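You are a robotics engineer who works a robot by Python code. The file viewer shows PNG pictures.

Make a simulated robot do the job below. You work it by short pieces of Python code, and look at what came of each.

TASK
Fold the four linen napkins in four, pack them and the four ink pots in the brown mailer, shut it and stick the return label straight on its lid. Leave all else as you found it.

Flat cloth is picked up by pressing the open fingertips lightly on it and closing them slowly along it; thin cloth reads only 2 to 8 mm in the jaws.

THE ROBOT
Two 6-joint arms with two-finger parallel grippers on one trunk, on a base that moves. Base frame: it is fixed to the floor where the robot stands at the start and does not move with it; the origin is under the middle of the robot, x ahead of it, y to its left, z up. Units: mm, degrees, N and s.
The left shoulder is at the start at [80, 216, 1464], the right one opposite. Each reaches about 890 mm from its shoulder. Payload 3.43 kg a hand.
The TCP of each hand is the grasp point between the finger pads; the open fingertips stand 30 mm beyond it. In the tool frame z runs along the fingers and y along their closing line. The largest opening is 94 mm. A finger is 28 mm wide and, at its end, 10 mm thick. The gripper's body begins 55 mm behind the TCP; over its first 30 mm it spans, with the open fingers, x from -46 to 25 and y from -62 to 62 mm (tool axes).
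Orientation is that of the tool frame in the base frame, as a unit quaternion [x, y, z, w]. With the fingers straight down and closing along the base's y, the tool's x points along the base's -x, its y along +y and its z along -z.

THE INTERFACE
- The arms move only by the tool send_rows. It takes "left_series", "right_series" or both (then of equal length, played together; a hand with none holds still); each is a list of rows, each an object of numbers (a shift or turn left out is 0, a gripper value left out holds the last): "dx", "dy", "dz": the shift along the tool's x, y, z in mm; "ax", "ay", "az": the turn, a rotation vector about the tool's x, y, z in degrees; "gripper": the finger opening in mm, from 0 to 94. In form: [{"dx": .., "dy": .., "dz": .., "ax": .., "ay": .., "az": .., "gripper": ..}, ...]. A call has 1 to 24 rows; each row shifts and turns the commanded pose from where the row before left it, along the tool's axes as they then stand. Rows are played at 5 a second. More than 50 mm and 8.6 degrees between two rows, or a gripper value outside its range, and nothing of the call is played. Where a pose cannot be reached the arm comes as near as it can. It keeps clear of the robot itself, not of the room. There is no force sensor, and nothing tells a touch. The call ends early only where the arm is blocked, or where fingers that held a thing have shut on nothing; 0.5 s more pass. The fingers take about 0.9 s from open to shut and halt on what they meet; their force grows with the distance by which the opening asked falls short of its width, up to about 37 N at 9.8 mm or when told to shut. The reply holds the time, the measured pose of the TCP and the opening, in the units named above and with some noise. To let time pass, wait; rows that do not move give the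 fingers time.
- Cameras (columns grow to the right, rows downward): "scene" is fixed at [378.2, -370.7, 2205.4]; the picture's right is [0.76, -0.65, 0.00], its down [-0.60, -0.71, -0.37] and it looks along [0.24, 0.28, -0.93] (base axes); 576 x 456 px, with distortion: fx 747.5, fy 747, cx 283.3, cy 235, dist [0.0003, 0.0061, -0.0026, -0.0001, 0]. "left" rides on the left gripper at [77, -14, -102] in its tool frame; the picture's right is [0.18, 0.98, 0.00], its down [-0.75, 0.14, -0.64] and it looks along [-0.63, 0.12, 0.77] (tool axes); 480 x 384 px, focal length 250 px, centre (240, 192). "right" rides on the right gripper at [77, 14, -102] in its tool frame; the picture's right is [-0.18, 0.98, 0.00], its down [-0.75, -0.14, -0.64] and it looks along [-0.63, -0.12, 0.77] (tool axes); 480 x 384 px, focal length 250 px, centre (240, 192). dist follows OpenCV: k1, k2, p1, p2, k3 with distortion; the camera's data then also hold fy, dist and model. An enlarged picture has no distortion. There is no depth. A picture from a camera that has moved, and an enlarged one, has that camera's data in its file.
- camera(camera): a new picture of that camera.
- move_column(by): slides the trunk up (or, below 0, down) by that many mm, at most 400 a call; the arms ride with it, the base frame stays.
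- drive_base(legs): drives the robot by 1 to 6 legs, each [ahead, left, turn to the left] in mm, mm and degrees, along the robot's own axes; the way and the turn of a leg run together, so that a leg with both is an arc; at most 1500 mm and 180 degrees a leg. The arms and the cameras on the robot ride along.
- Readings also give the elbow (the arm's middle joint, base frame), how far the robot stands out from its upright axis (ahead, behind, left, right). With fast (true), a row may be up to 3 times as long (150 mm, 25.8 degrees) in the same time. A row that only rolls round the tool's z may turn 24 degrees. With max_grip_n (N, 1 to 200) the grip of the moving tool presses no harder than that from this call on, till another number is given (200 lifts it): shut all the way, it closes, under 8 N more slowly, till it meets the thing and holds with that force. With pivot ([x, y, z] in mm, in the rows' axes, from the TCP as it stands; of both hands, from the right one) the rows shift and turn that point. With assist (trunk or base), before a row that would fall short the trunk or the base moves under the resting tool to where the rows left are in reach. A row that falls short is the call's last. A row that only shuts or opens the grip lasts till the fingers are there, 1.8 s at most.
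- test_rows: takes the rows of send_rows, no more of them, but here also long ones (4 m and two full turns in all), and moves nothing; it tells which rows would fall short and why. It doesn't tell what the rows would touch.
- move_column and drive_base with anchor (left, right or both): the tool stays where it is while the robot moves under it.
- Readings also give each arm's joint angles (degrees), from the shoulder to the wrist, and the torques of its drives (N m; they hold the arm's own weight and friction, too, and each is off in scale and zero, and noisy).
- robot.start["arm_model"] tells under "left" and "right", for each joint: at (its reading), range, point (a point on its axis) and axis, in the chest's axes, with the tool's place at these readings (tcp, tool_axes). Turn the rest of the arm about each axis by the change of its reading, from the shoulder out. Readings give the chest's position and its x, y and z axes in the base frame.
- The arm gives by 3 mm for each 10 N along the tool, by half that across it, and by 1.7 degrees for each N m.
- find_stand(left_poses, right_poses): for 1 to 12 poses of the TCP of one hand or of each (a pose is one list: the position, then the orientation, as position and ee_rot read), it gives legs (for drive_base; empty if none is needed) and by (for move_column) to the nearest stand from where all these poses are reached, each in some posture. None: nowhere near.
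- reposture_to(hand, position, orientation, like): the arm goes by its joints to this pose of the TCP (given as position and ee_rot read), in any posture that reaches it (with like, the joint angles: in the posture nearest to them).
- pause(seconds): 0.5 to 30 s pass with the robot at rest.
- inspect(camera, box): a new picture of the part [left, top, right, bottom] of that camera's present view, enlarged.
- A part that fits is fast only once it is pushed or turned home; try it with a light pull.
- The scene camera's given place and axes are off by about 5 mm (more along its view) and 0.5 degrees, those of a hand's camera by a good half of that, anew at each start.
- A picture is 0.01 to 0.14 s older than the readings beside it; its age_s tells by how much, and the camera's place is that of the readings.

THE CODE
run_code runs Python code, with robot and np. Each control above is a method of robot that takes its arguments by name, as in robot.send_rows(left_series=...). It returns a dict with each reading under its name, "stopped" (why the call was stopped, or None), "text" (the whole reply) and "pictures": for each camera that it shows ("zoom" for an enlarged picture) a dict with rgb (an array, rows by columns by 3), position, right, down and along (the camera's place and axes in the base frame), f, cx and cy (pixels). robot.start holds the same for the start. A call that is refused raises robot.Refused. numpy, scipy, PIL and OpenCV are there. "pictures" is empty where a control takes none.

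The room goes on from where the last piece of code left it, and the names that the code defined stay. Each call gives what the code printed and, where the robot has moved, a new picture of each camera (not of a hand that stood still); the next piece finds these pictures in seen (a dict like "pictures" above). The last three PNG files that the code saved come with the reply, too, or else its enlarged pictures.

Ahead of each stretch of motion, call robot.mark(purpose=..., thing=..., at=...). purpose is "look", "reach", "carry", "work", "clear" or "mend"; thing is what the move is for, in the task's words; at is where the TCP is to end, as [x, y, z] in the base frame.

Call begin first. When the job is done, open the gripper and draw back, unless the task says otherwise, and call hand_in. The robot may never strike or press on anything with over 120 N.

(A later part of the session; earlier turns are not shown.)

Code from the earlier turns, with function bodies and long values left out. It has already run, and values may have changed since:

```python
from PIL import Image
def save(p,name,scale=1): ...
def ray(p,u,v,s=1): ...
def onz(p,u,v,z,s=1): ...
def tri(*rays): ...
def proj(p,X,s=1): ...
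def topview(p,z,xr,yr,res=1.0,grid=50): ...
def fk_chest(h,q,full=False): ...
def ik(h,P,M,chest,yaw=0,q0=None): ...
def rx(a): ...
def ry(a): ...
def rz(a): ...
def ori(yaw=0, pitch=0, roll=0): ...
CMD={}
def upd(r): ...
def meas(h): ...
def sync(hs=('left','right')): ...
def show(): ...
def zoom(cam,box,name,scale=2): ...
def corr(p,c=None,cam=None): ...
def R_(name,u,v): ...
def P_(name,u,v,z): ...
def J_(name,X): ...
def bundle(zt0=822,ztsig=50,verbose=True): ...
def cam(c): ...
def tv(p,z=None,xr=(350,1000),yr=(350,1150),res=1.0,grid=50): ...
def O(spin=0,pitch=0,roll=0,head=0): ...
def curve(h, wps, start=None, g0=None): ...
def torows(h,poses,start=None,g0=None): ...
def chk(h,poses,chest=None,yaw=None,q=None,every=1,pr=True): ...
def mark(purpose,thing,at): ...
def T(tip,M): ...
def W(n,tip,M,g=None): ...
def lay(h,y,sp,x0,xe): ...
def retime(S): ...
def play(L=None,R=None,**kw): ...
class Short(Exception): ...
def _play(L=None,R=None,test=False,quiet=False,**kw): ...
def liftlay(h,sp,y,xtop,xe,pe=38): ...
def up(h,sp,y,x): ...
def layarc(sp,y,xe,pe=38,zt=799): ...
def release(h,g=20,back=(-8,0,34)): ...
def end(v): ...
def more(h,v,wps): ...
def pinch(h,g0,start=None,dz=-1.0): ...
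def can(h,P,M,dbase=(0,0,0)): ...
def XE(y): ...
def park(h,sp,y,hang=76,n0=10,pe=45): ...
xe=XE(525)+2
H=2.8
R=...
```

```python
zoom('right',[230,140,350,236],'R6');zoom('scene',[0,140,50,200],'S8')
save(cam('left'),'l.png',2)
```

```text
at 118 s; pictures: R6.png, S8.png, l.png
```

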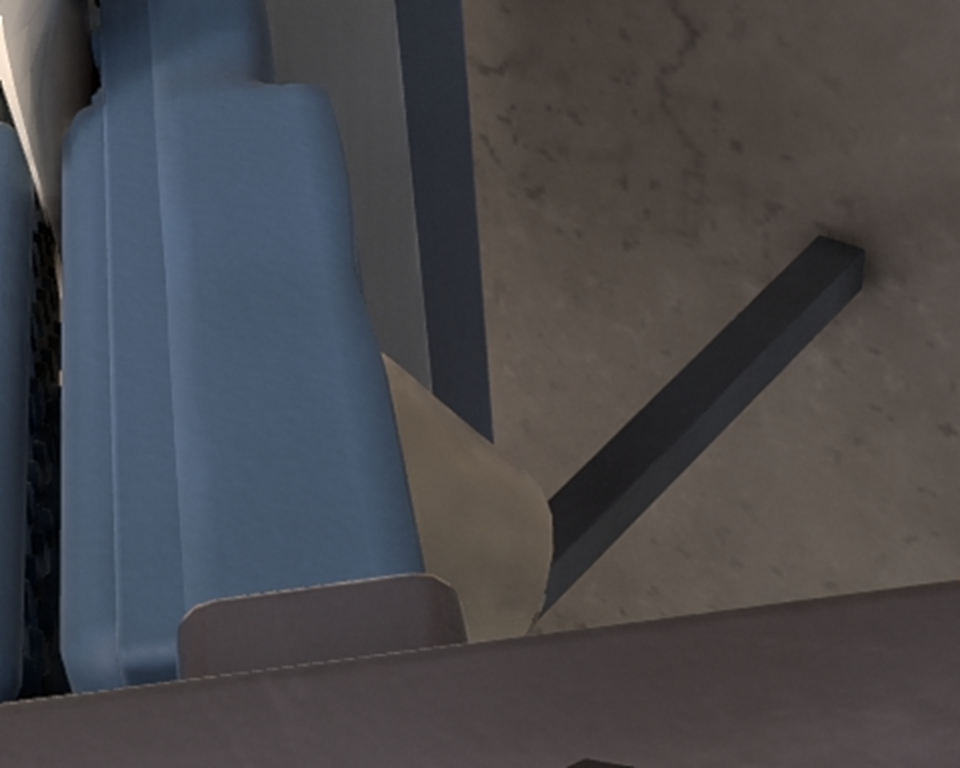

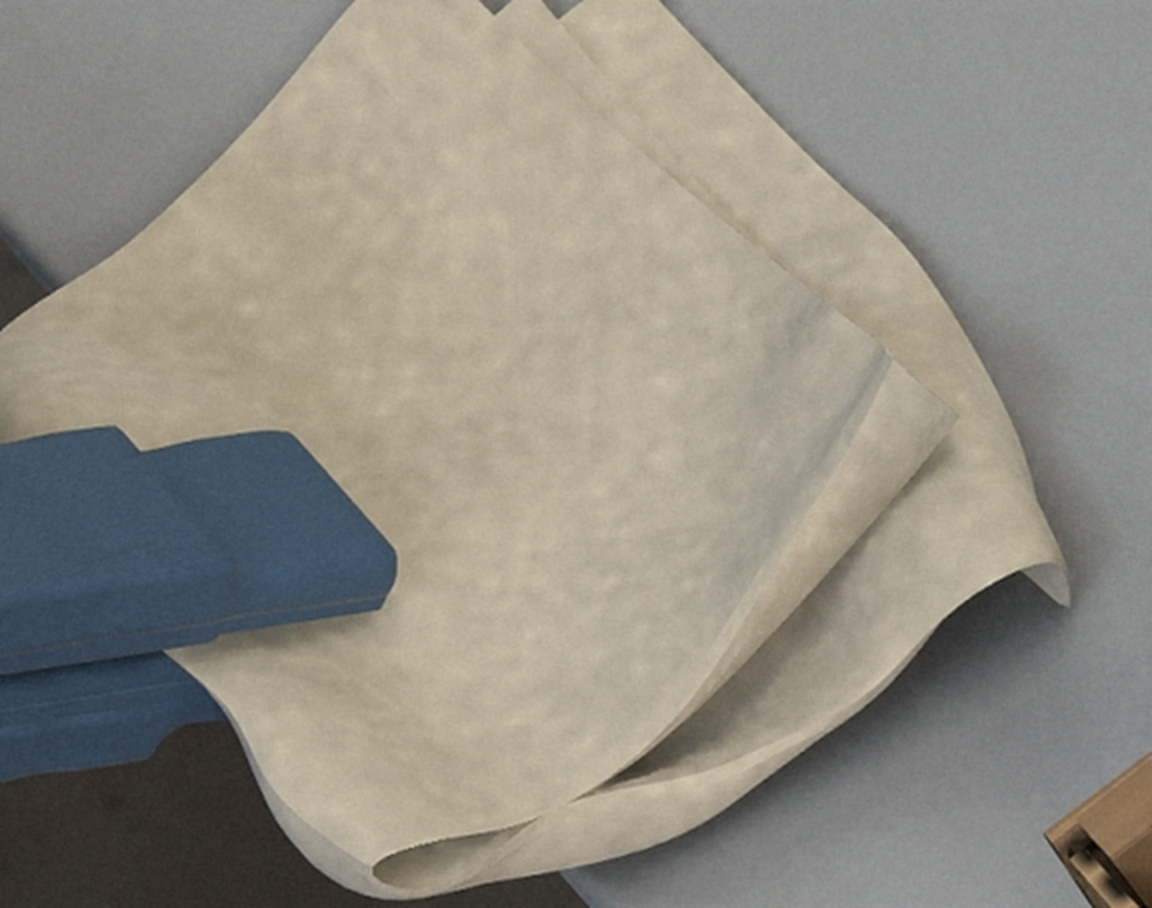

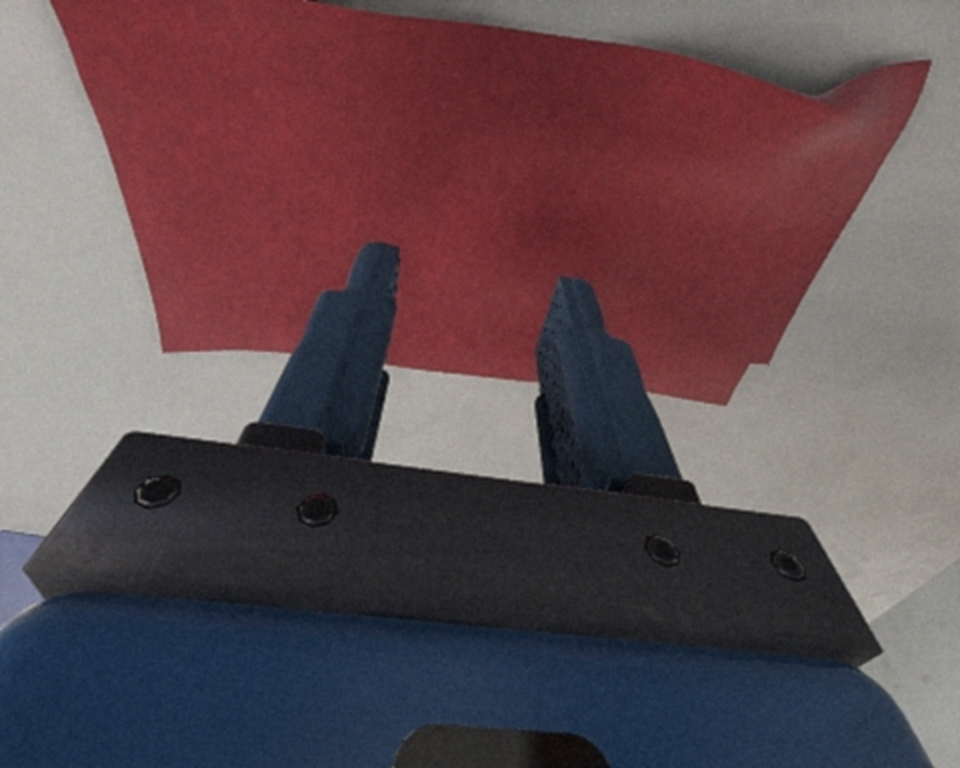

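```python
def pinch(h,g0,start=None,step=6):
    P,M=start or CMD[h];gs=list(np.arange(g0-step,12,-step))+[0,0,0,0]
    return [(P+np.array([0,0,-0.15*((i+1)%2)]),M,float(g)) for i,g in enumerate(gs)]
mark('reach','red linen napkin',(457,897,832))
play(curve('left',[(4,(457,897.5,846),O(0,head=2.5),90),(2,(457,897.5,835),None,None),(2,(457,897.5,827.5),None,None)]))
mark('work','red linen napkin',(457,897,832))
play(pinch('left',90))
zoom('left',[60,0,420,230],'L5')
Image.fromarray(tv(cam('left'),801,xr=(350,600),yr=(720,1070),res=0.4)).save('a.png')
```

```text
left [457.4 896.7 831.4] err [ 0.4 -0.8  3.9] rot [ 0.  -0.1 -0.1] gap 90.4 q [ -8.4  -2.3   0.   87.3   0.  -85.   11.7] tq [-1.34, 6.75, 0.15, 3.43, 0.22, 0.16, 0.08]
right [366.8 522.5 834.1] err [-1.1 -1.5 -0.1] rot [ 0.1 -0.1  0. ] gap 6.5 q [   1.1  -34.2    0.    99.8    9.3  -20.9 -102. ] tq [-0.18, -2.05, -0.76, 5.75, 0.07, 0.98, -0.1]
t 119.6 base [40.7, 733.8, -0.6] chest [42.8, 735.0, 1463.9] stopped None
left [457.5 896.5 831.4] err [ 0.5 -1.   3.9] rot [-0.1 -0.3  0.1] gap 6.1 q [ -8.5  -2.5   0.   87.6  -0.1 -84.8  11.6] tq [-0.66, 6.37, -0.38, 3.15, 0.05, 0.0, 0.03]
right [367.  522.4 834.2] err [-0.9 -1.6 -0. ] rot [ 0.1 -0.1  0. ] gap 6.5 q [   1.1  -34.2    0.    99.9    9.2  -20.9 -102. ] tq [-0.15, -2.38, -0.71, 5.92, 0.07, 0.96, -0.09]
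t 132.1 base [40.7, 733.7, -0.6] chest [43.1, 734.9, 1463.8] stopped None
at 134 s; pictures: scene, left, L5.png, a.png
```

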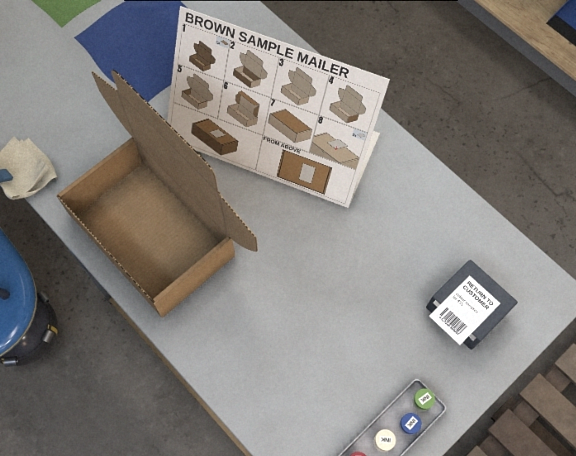

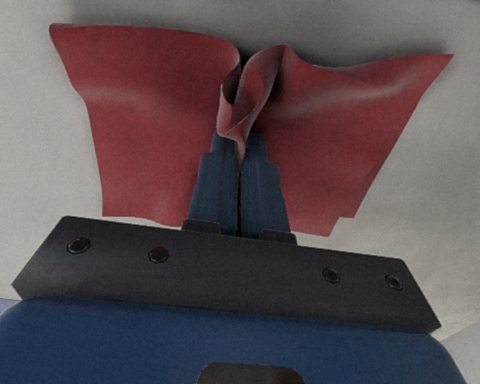

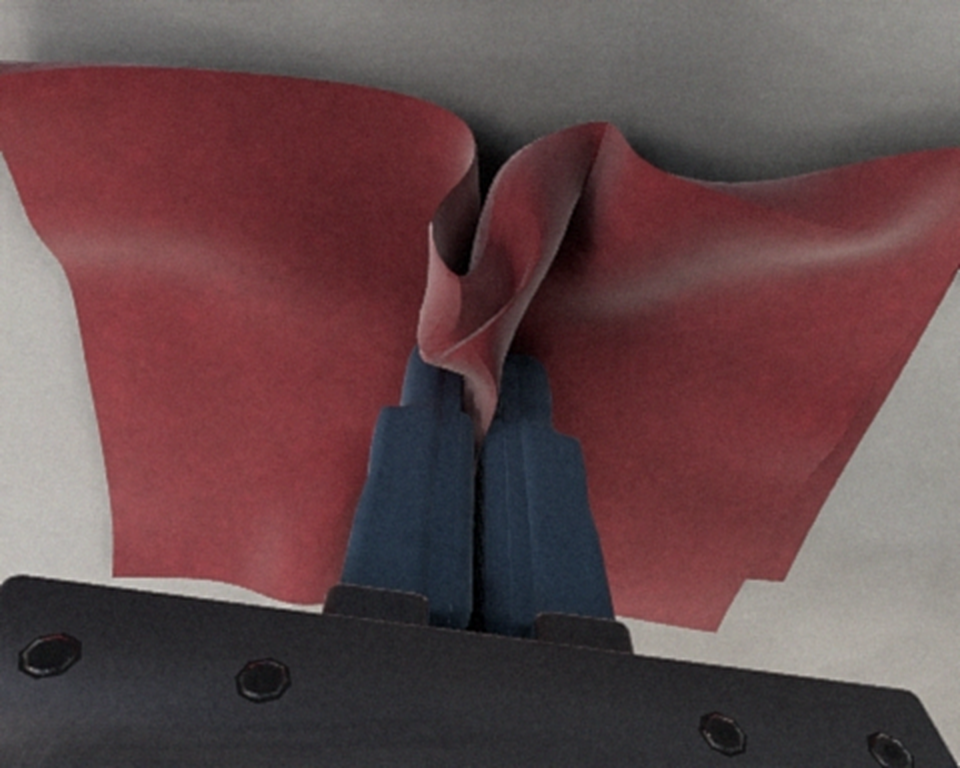

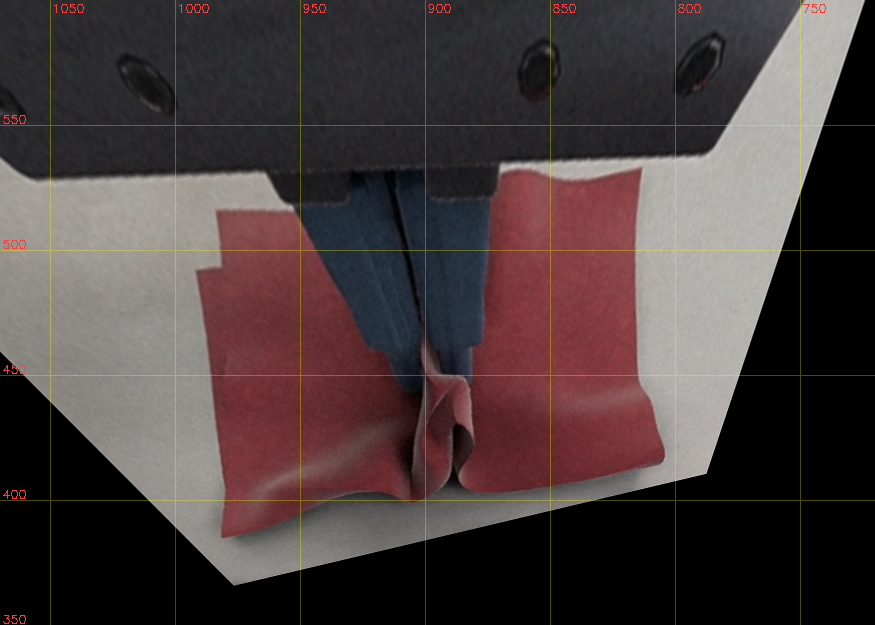

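```python
def trail(sp,y,hang,pe=45,xe=None,H=2.8):
    xe=XE(y)+2 if xe is None else xe
    return [W(3,(xe+152,y+7,799+hang-14),O(sp,12,head=H)),W(3,(xe+92,y+4.5,799+hang*0.66),O(sp,23,head=H)),W(3,(xe+35,y+2,799+hang*0.43),O(sp,36,head=H)),W(3,(xe,y,813),O(sp,pe,head=H))]
L=curve('left',[(3,(457,897.5,880),None,None),W(4,(475,910,912),O(-30,2,head=2.8)),W(7,(XE(950)+200,960,908),O(-90,4,head=2.8)),(1,None,None,None)])
L2=more('left',L,trail(-90,950,85))
play(L2,test=True)
mark('work','red linen napkin',L2[-1][0])
play(L2)
zoom('left',[170,10,400,220],'L5')
```

```text
left ik err max 0.0 at 26 min [  -8.3  -37.4   90.3  -18.3 -102.9  -88.5] max [  1.9  11.1 109.2  -0.  -19.9  11.4] end [ -5.3 -37.4 101.  -18.3 -19.9 -66.5]
28 rows: every row is in reach
left [346.6 948.4 835.3] err [-0.5 -0.6  1.1] rot [-0.1 -0.2  0.1] gap 6.1 q [ -5.6 -37.7   0.  101.3 -19.  -19.8 -65.8] tq [-0.88, -2.67, -0.58, 5.13, -0.05, 0.61, 0.02]
right [367.3 522.6 834.1] err [-0.6 -1.4 -0.1] rot [ 0.1 -0.1  0. ] gap 6.5 q [   1.1  -34.2    0.    99.9    9.2  -20.9 -102. ] tq [-0.16, -2.41, -0.72, 5.9, 0.05, 0.97, -0.08]
t 142.0 base [40.7, 733.7, -0.6] chest [43.7, 735.3, 1463.8] stopped None
at 142 s; pictures: scene, left, L5.png
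```

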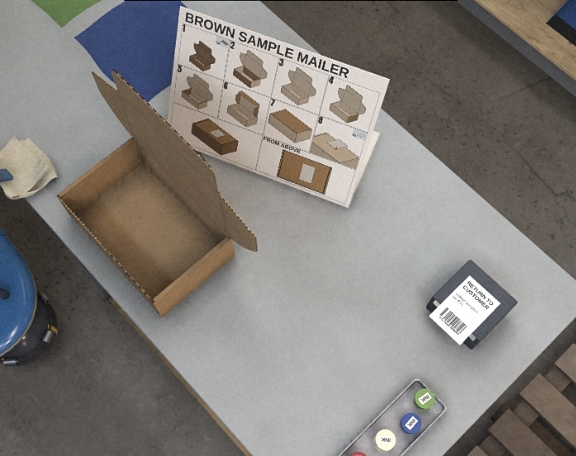

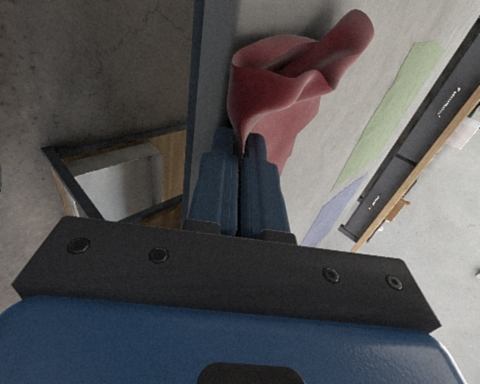

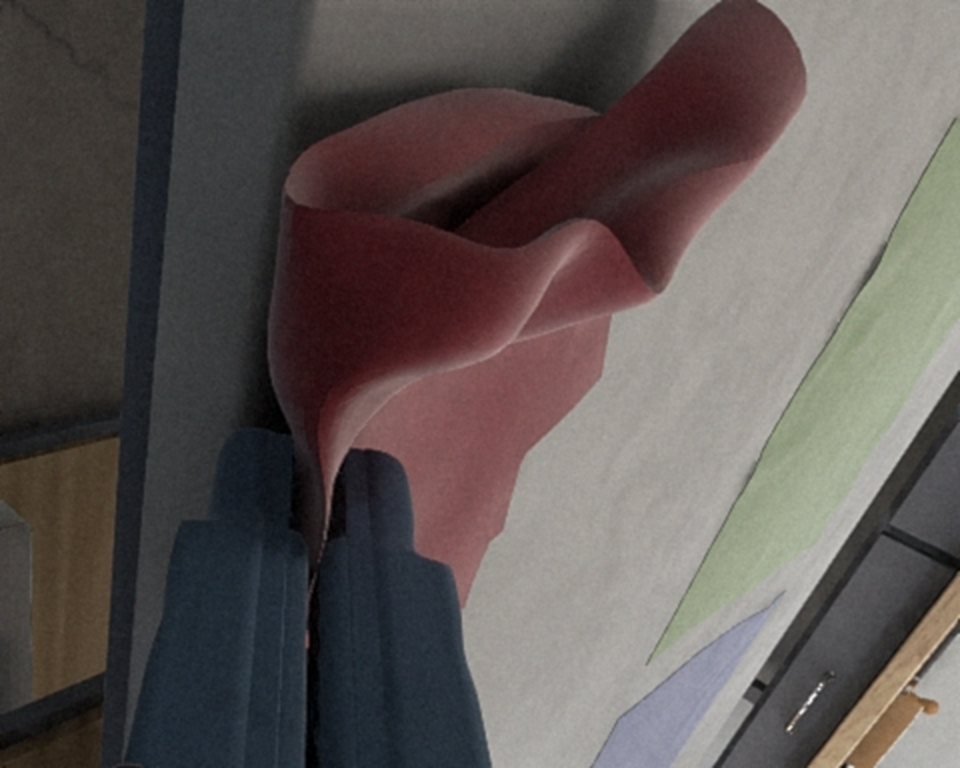

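```python
def release(h,g=26,back=(-24,0,30)):
    P,M=CMD[h]
    return [(P+[0,0,0.4],M,float(g)),(P+[0,0,0.8],M,float(g)),(P+[0,0,1.2],M,float(g))]+curve(h,[(3,P+np.array(back),M,g)],start=(P+[0,0,1.2],M),g0=g)
L=release('left')
L=more('left',L,[(3,(345,952,915),O(-90,32,head=2.8),40),(4,(420,950,945),O(-80,10),60)])
play(L,test=True)
mark('clear','red linen napkin',L[-1][0])
play(L)
zoom('left',[100,0,400,240],'L5')
Image.fromarray(tv(cam('left'),805,xr=(300,550),yr=(820,1100),res=0.4)).save('a.png')
```

```text
left ik err max 0.0 at 3 min [ -8.5 -43.2 101.1 -22.1 -94.3 -84.1] max [  0.5 -15.  125.1  -0.  -20.  -61. ] end [  0.5 -15.  119.3  -0.  -94.3 -79.9]
13 rows: every row is in reach
left [418.3 948.4 946.9] err [-1.7 -1.6  1.9] rot [-0.3  0.2  0.3] gap 60.2 q [  0.2 -15.4   0.  120.   -0.4 -94.3 -79.8] tq [-0.42, 5.09, -0.66, 5.98, 0.03, 0.2, -0.09]
right [367.  522.5 834.2] err [-0.9 -1.5 -0. ] rot [ 0.1 -0.1  0. ] gap 6.5 q [   1.1  -34.2    0.    99.9    9.2  -21.  -102. ] tq [-0.05, -2.29, -0.73, 5.75, 0.1, 0.99, -0.1]
t 145.8 base [40.8, 733.8, -0.6] chest [43.2, 735.2, 1463.8] stopped None
at 146 s; pictures: scene, left, L5.png, a.png
```

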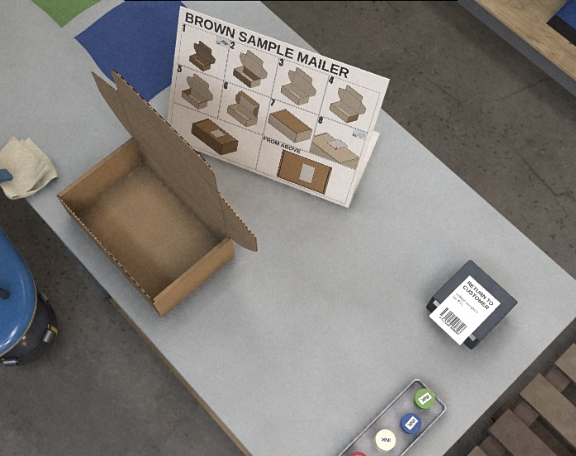

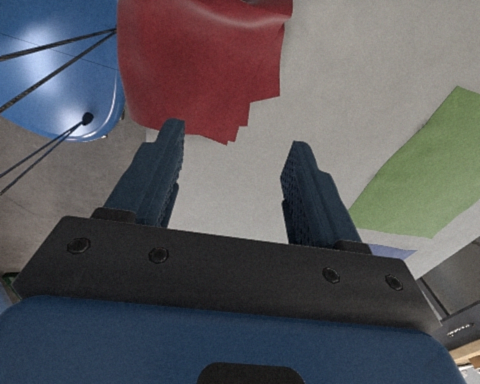

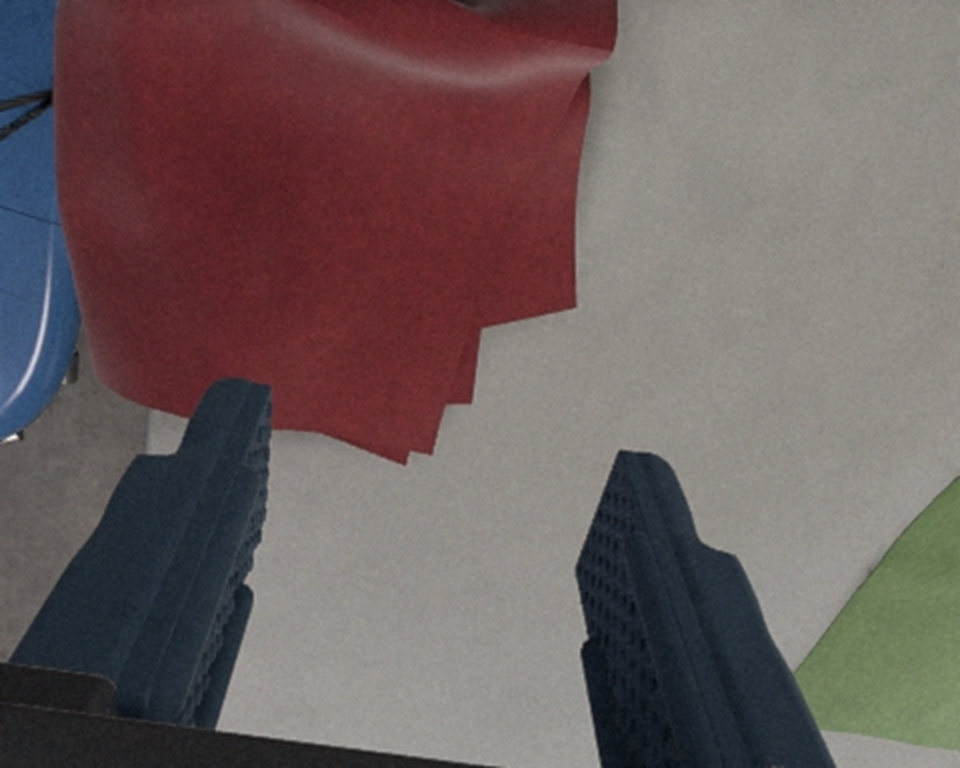

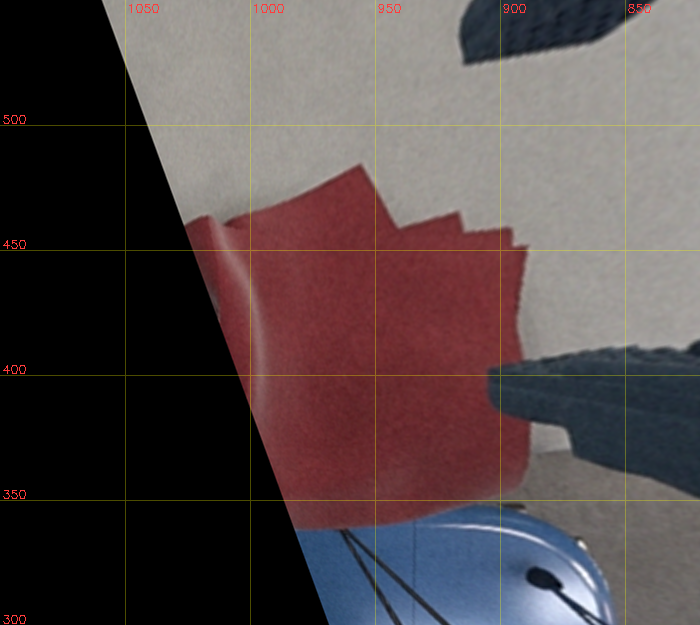

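```python
mark('mend','red linen napkin',(476,960,850))
play(curve('left',[(6,(477,961,862),O(-90),0)]))
zoom('left',[60,0,400,240],'L5')
Image.fromarray(tv(cam('left'),802,xr=(320,530),yr=(850,1070),res=0.3,grid=25)).save('a.png')
```

```text
left [476.4 961.  863.7] err [-0.6  0.   1.7] rot [-0.1 -0.2  0.2] gap 0.0 q [  2.6  -0.9   0.   91.8   0.2 -90.8 -92.1] tq [-0.63, 8.85, -1.01, 5.82, 0.05, -0.16, 0.03]
right [367.6 522.6 833.9] err [-0.3 -1.4 -0.3] rot [ 0.1 -0.1  0. ] gap 6.5 q [   1.1  -34.2    0.    99.9    9.2  -21.  -102. ] tq [-0.27, -2.33, -0.74, 5.68, 0.07, 0.99, -0.09]
t 147.6 base [40.7, 733.7, -0.6] chest [44.3, 735.3, 1463.8] stopped None
at 148 s; pictures: scene, left, L5.png, a.png
```

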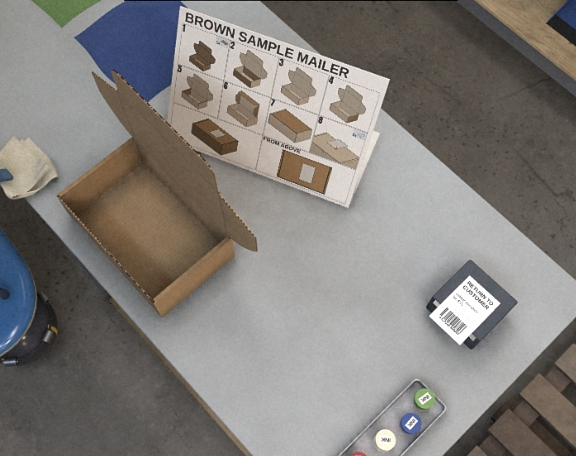

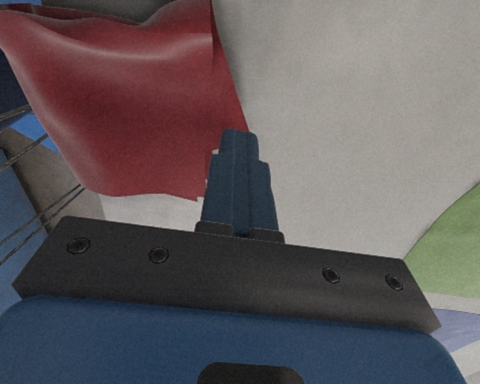

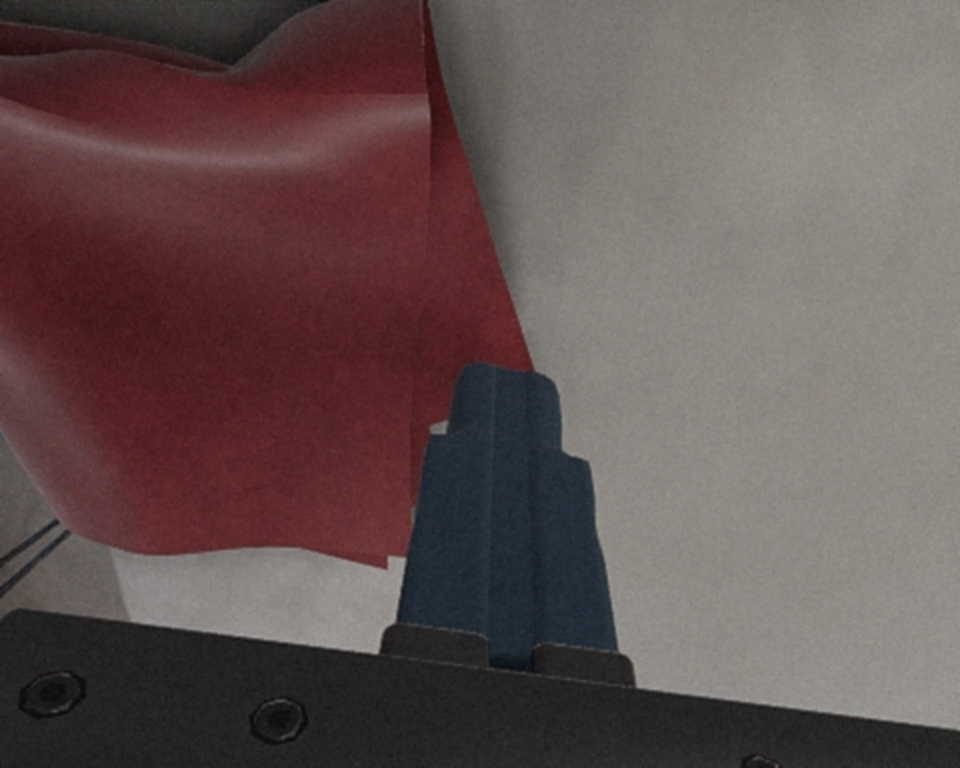

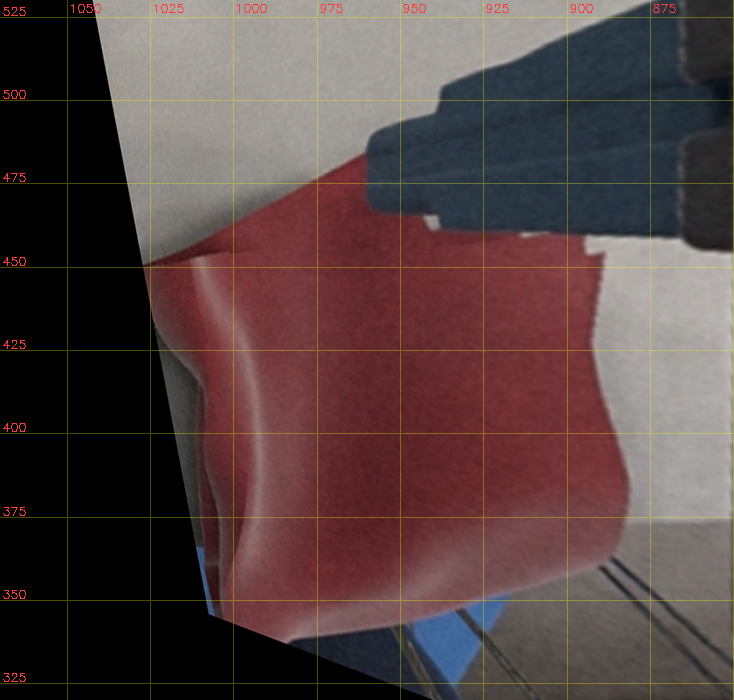

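```python
L=curve('left',[(3,(477,962,836),None,None),(2,(477,962,828),None,None),(7,(471,922,828),O(-103),None)])
mark('mend','red linen napkin',L[-1][0])
play(L)
zoom('left',[60,0,400,240],'L5')
```

```text
left [470.8 921.6 831.2] err [-0.2 -0.4  3.2] rot [-0.1  0.2  0.1] gap 0.0 q [ -4.1  -0.8   0.   85.7  -0.1 -84.8 -98.2] tq [-1.38, 7.98, -0.83, 3.67, 0.46, -0.14, -0.09]
right [367.1 522.5 834.1] err [-0.8 -1.5 -0.1] rot [ 0.1 -0.1  0. ] gap 6.5 q [   1.1  -34.2    0.    99.9    9.2  -20.9 -102. ] tq [-0.15, -2.56, -0.71, 5.95, 0.11, 0.96, -0.12]
t 150.3 base [40.7, 733.7, -0.6] chest [43.2, 735.0, 1463.8] stopped None
at 150 s; pictures: scene, left, L5.png
```

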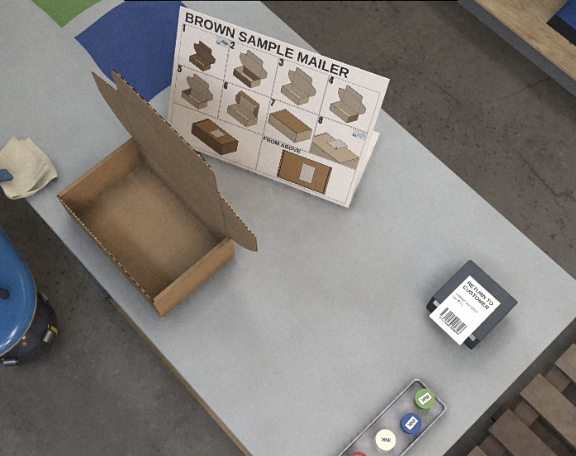

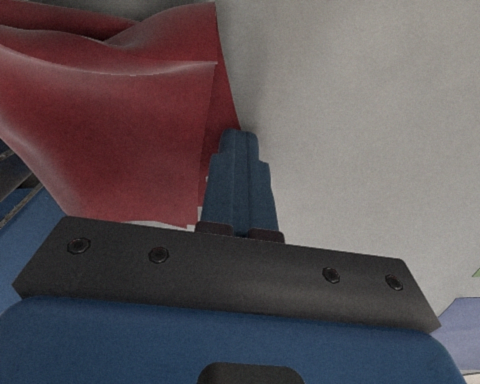

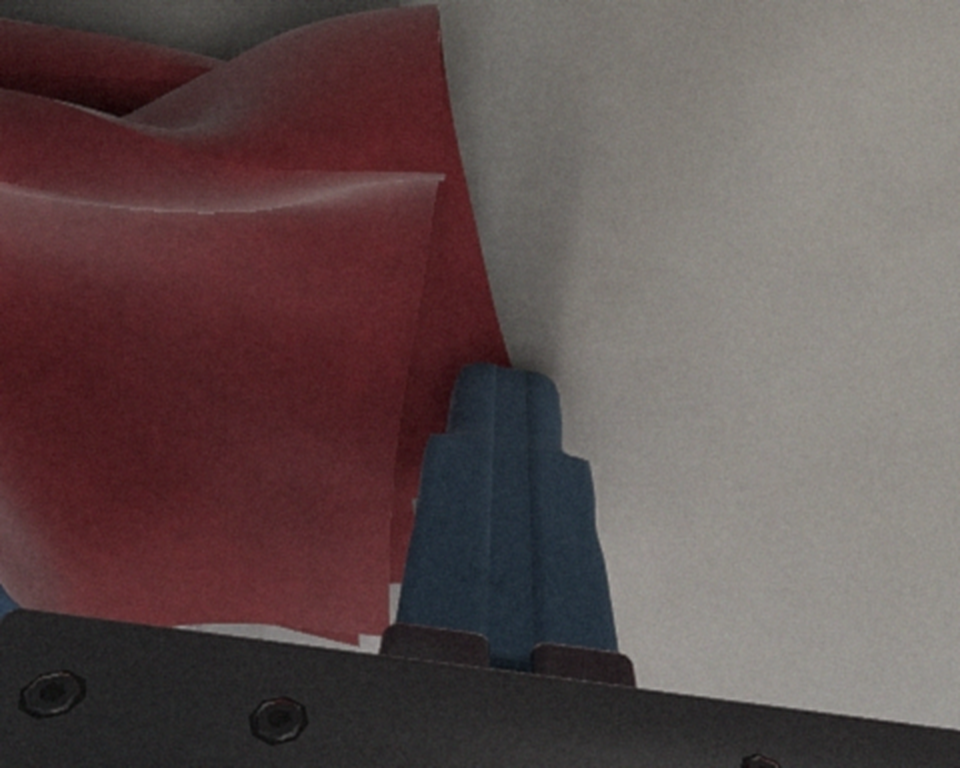

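```python
Image.fromarray(tv(cam('left'),802,xr=(320,530),yr=(830,1050),res=0.3,grid=25)).save('a.png')
```

```text
at 150 s; pictures: a.png
```

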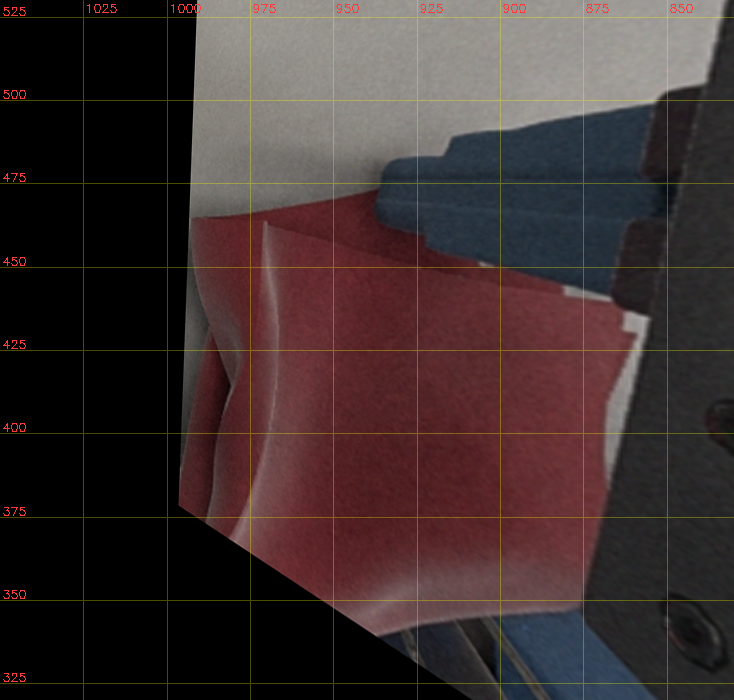

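```python
mark('mend','cream linen napkin',(525,535,915))
R=curve('right',[W(3,(xe+40,527,868),O(90,26,head=H)),W(5,(492,535,918),O(90,0,head=H)),(2,None,None,None),W(3,(496,535,896),O(90,0,head=H)),W(4,(535,537,882),O(90,0,head=H))])
play(None,R)
zoom('scene',[0,70,110,190],'S7');zoom('right',[120,0,360,192],'R6')
```

```text
left [470.9 921.6 831.2] err [-0.1 -0.4  3.2] rot [-0.1  0.1  0.1] gap 0.0 q [ -4.   -0.8   0.   85.7  -0.1 -84.9 -98.3] tq [-1.11, 6.96, -0.74, 4.45, 0.26, 0.16, 0.07]
right [534.9 535.4 912. ] err [-0.1 -1.6  0. ] rot [ 0.  -0.2  0. ] gap 6.5 q [ -2.9   9.2   0.   88.4   0.2 -97.6 -90.4] tq [0.0, 10.11, -0.73, 6.32, 0.0, 0.16, -0.09]
t 154.1 base [40.7, 733.8, -0.6] chest [43.8, 735.1, 1463.8] stopped None
at 156 s; pictures: scene, right, S7.png, R6.png
```

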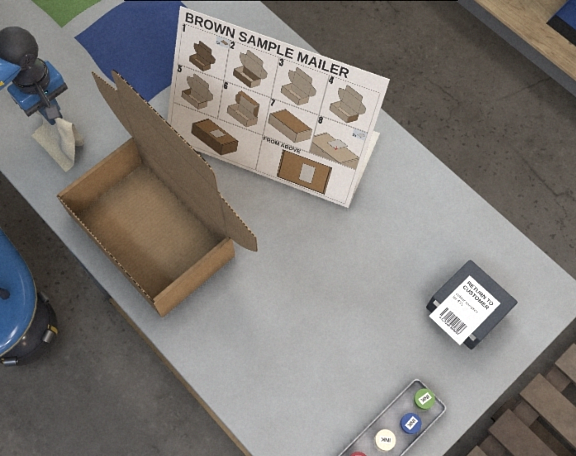

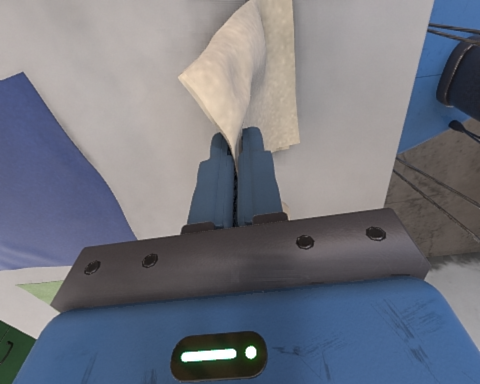

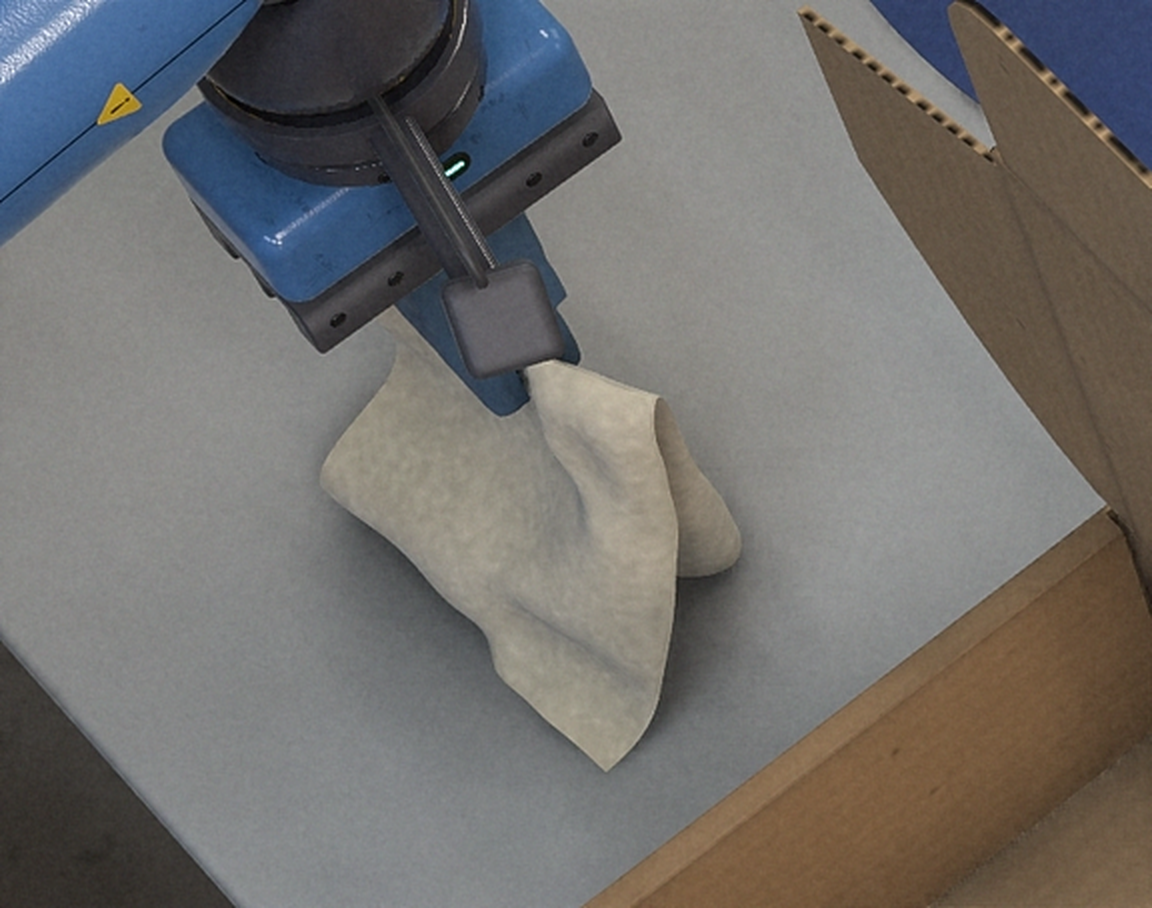

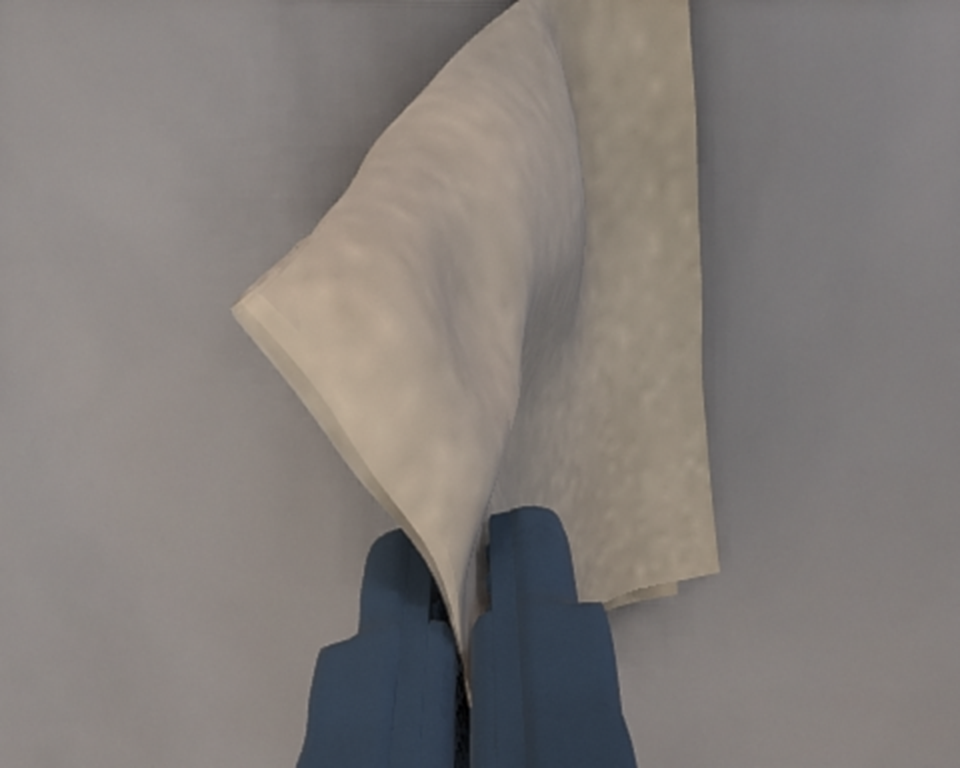

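```python
R=curve('right',[W(4,(515,536,866),O(90,0,head=H)),W(3,(500,535,848),O(90,0,head=H))])
mark('mend','cream linen napkin',R[-1][0])
play(None,R)
zoom('scene',[0,80,110,200],'S7')
```

```text
left [470.8 921.6 831.2] err [-0.2 -0.4  3.2] rot [-0.2  0.1  0.1] gap 0.0 q [ -4.   -0.8   0.   85.7  -0.1 -84.8 -98.3] tq [-0.88, 7.52, -0.18, 4.2, 0.24, 0.03, 0.05]
right [499.3 533.4 877.9] err [-0.7 -1.6 -0.1] rot [ 0.1 -0.2  0. ] gap 6.5 q [ -2.8   3.6   0.   89.2   0.2 -92.7 -90.5] tq [-0.19, 8.68, -0.7, 6.14, -0.01, 0.13, -0.07]
t 157.9 base [40.7, 733.7, -0.6] chest [43.3, 735.1, 1463.8] stopped None
at 158 s; pictures: scene, right, S7.png
```

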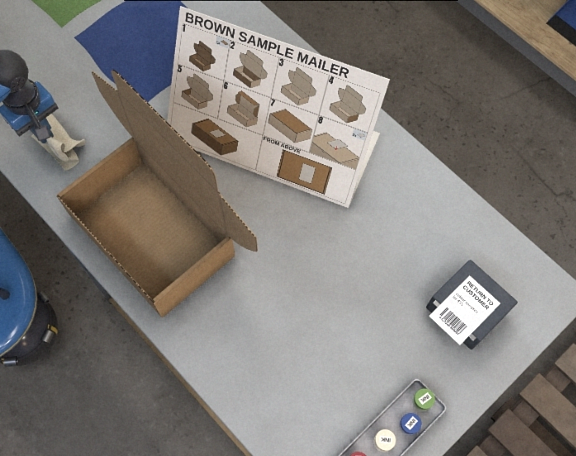

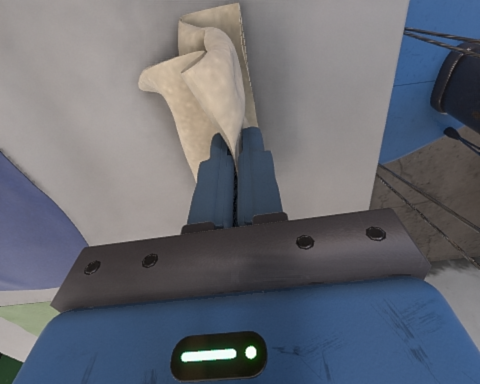

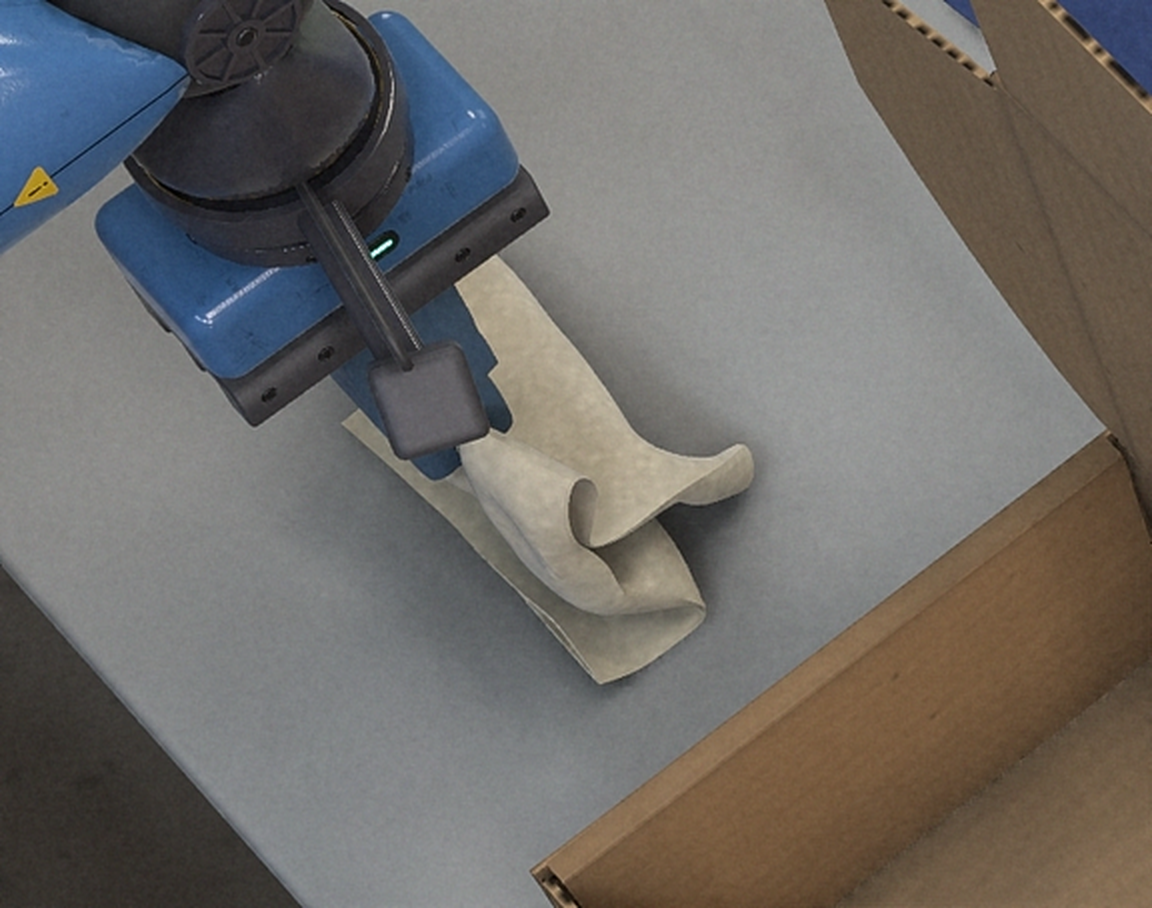

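```python
R=curve('right',[W(4,(495,533,918),O(75,0,head=H)),W(10,(445,526,918),O(-5,3,head=H)),W(10,(402,520,914),O(-90,4,head=H)),(2,None,None,None)])
play(None,R,test=True)
mark('mend','cream linen napkin',R[-1][0])
play(None,R)
zoom('scene',[0,110,100,220],'S7');zoom('right',[120,0,360,192],'R6')
```

```text
right ik err max 0.0 at 8 min [  -3.   -14.    93.5    0.  -105.4  -86.7] max [ -0.7   3.5 118.7   0.6 -97.   87.3] end [  -0.7  -14.   118.7    0.2 -100.7   87.3]
26 rows: every row is in reach
left [470.8 921.6 831.2] err [-0.2 -0.4  3.2] rot [-0.2  0.1  0.1] gap 0.0 q [ -4.   -0.8   0.   85.7  -0.1 -84.8 -98.3] tq [-1.58, 7.01, -0.19, 4.3, 0.29, 0.04, 0.11]
right [399.3 518.4 943.5] err [-0.6 -1.5 -0.4] rot [-0.1  0.3  0.2] gap 6.5 q [  -0.3  -14.2    0.   118.8    0.5 -100.4   87.1] tq [0.33, 3.09, -0.75, 6.12, 0.09, 0.12, -0.03]
t 164.4 base [40.7, 733.7, -0.6] chest [43.3, 735.2, 1463.8] stopped None
at 165 s; pictures: scene, right, S7.png, R6.png
```

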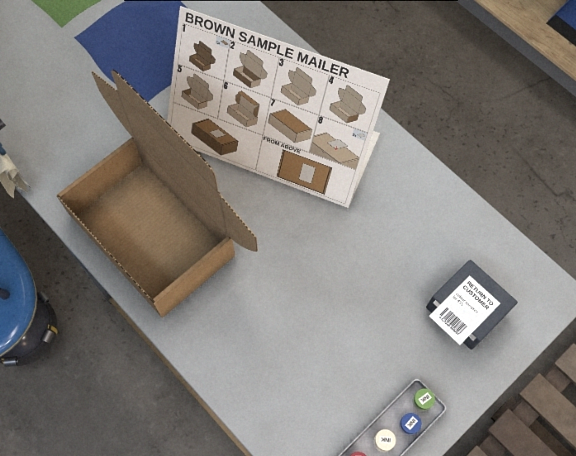

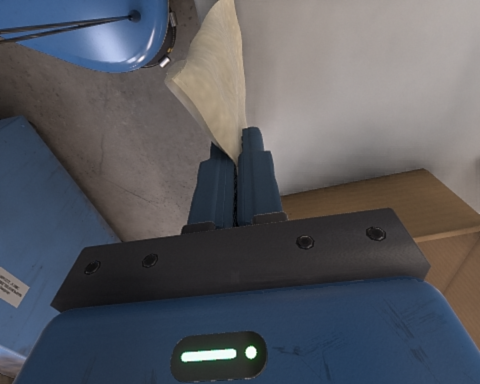

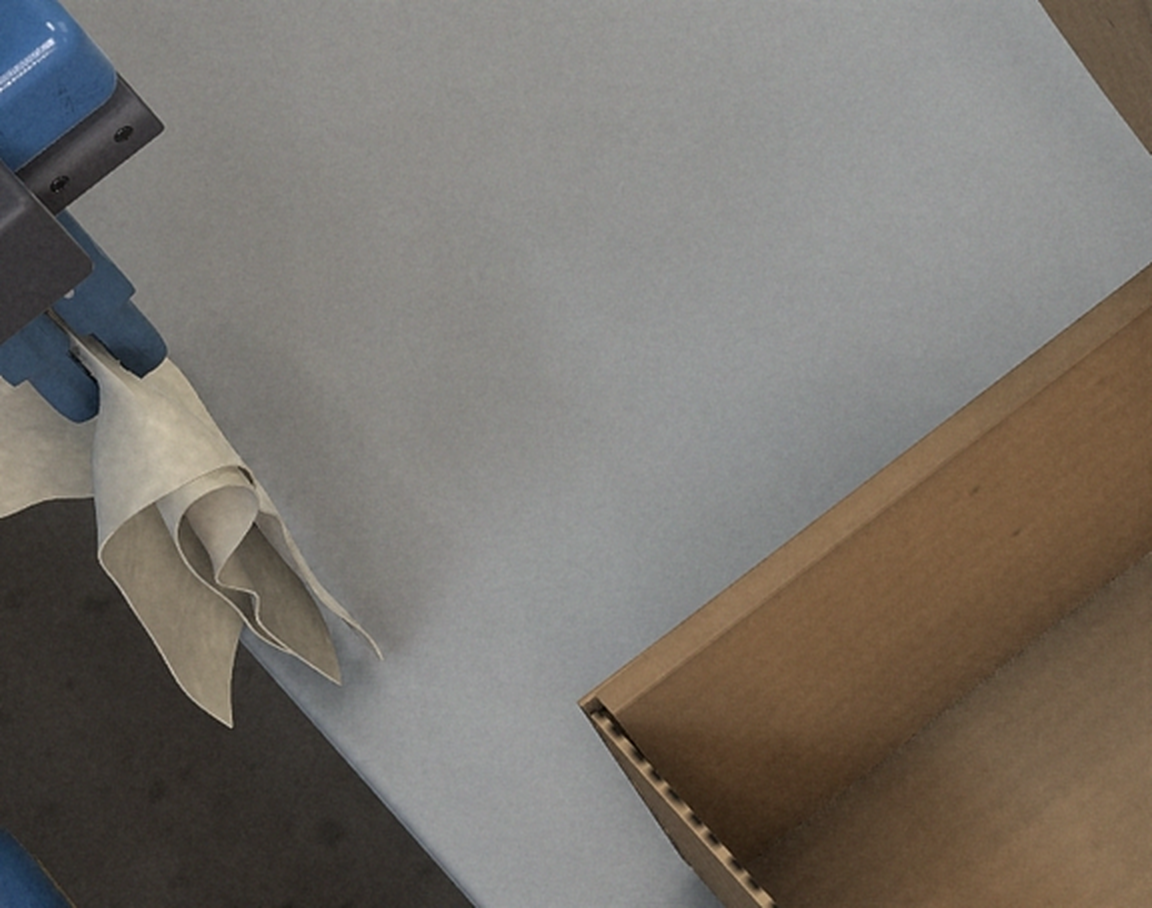

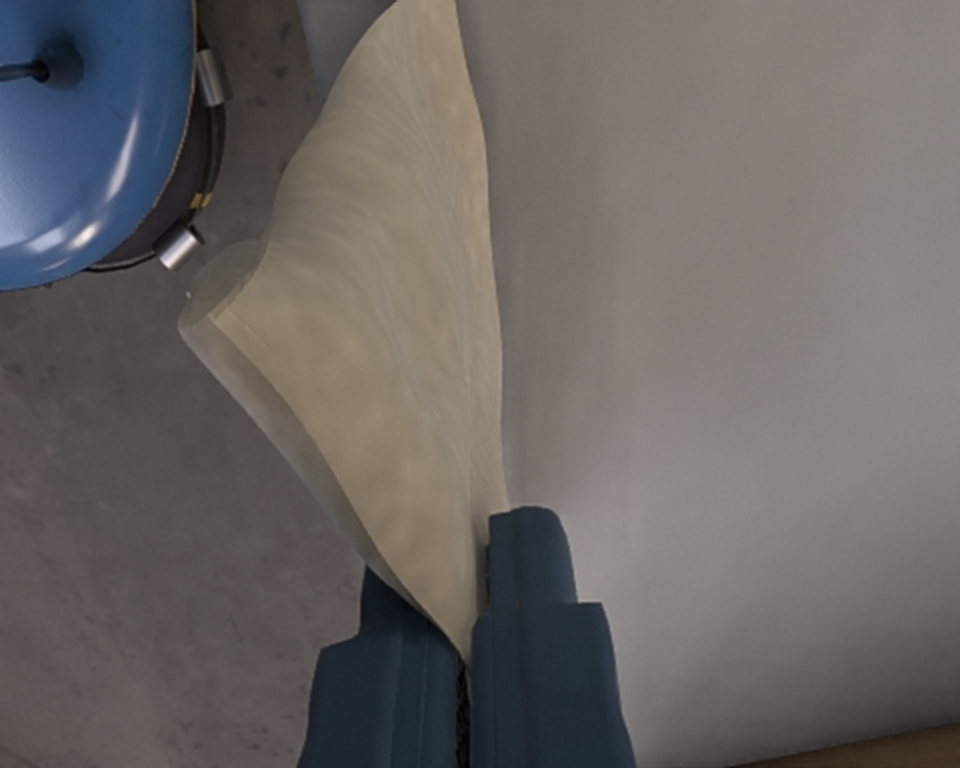

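```python
R=curve('right',[W(2,(412,520,897),O(-90,3,head=H)),W(3,(450,522,880),O(-90,0,head=H)),W(3,(434,521,872),O(-90,0,head=H)),W(3,(466,523,848),O(-90,-12,head=H)),W(4,(497,524,814),O(-90,-28,head=H))])
play(None,R,test=True)
mark('mend','cream linen napkin',R[-1][0])
play(None,R)
zoom('scene',[0,100,100,210],'S7');zoom('right',[60,0,330,216],'R6')
```

```text
right ik err max 0.0 at 3 min [  -1.8  -13.3   44.4   -0.7 -103.8   87.3] max [ -0.7  27.  116.5   0.2 -97.9  88.5] end [ -1.8  27.   44.4  -0.7 -99.4  88.5]
15 rows: every row is in reach
left [470.7 921.4 831.2] err [-0.3 -0.6  3.2] rot [-0.2  0.1  0.1] gap 0.0 q [ -4.   -0.7   0.   85.7  -0.1 -84.8 -98.3] tq [-0.86, 7.78, -0.61, 3.76, 0.28, -0.09, -0.03]
right [511.  523.1 840.7] err [-0.1 -1.6  0.2] rot [-0.1  0.1 -0.1] gap 6.3 q [ -1.7  26.9   0.   44.6  -0.7 -99.5  88.3] tq [-0.16, 13.86, -0.68, 4.5, 0.05, -0.39, -0.07]
t 168.8 base [40.7, 733.7, -0.6] chest [43.0, 735.1, 1463.8] stopped None
at 169 s; pictures: scene, right, S7.png, R6.png
```

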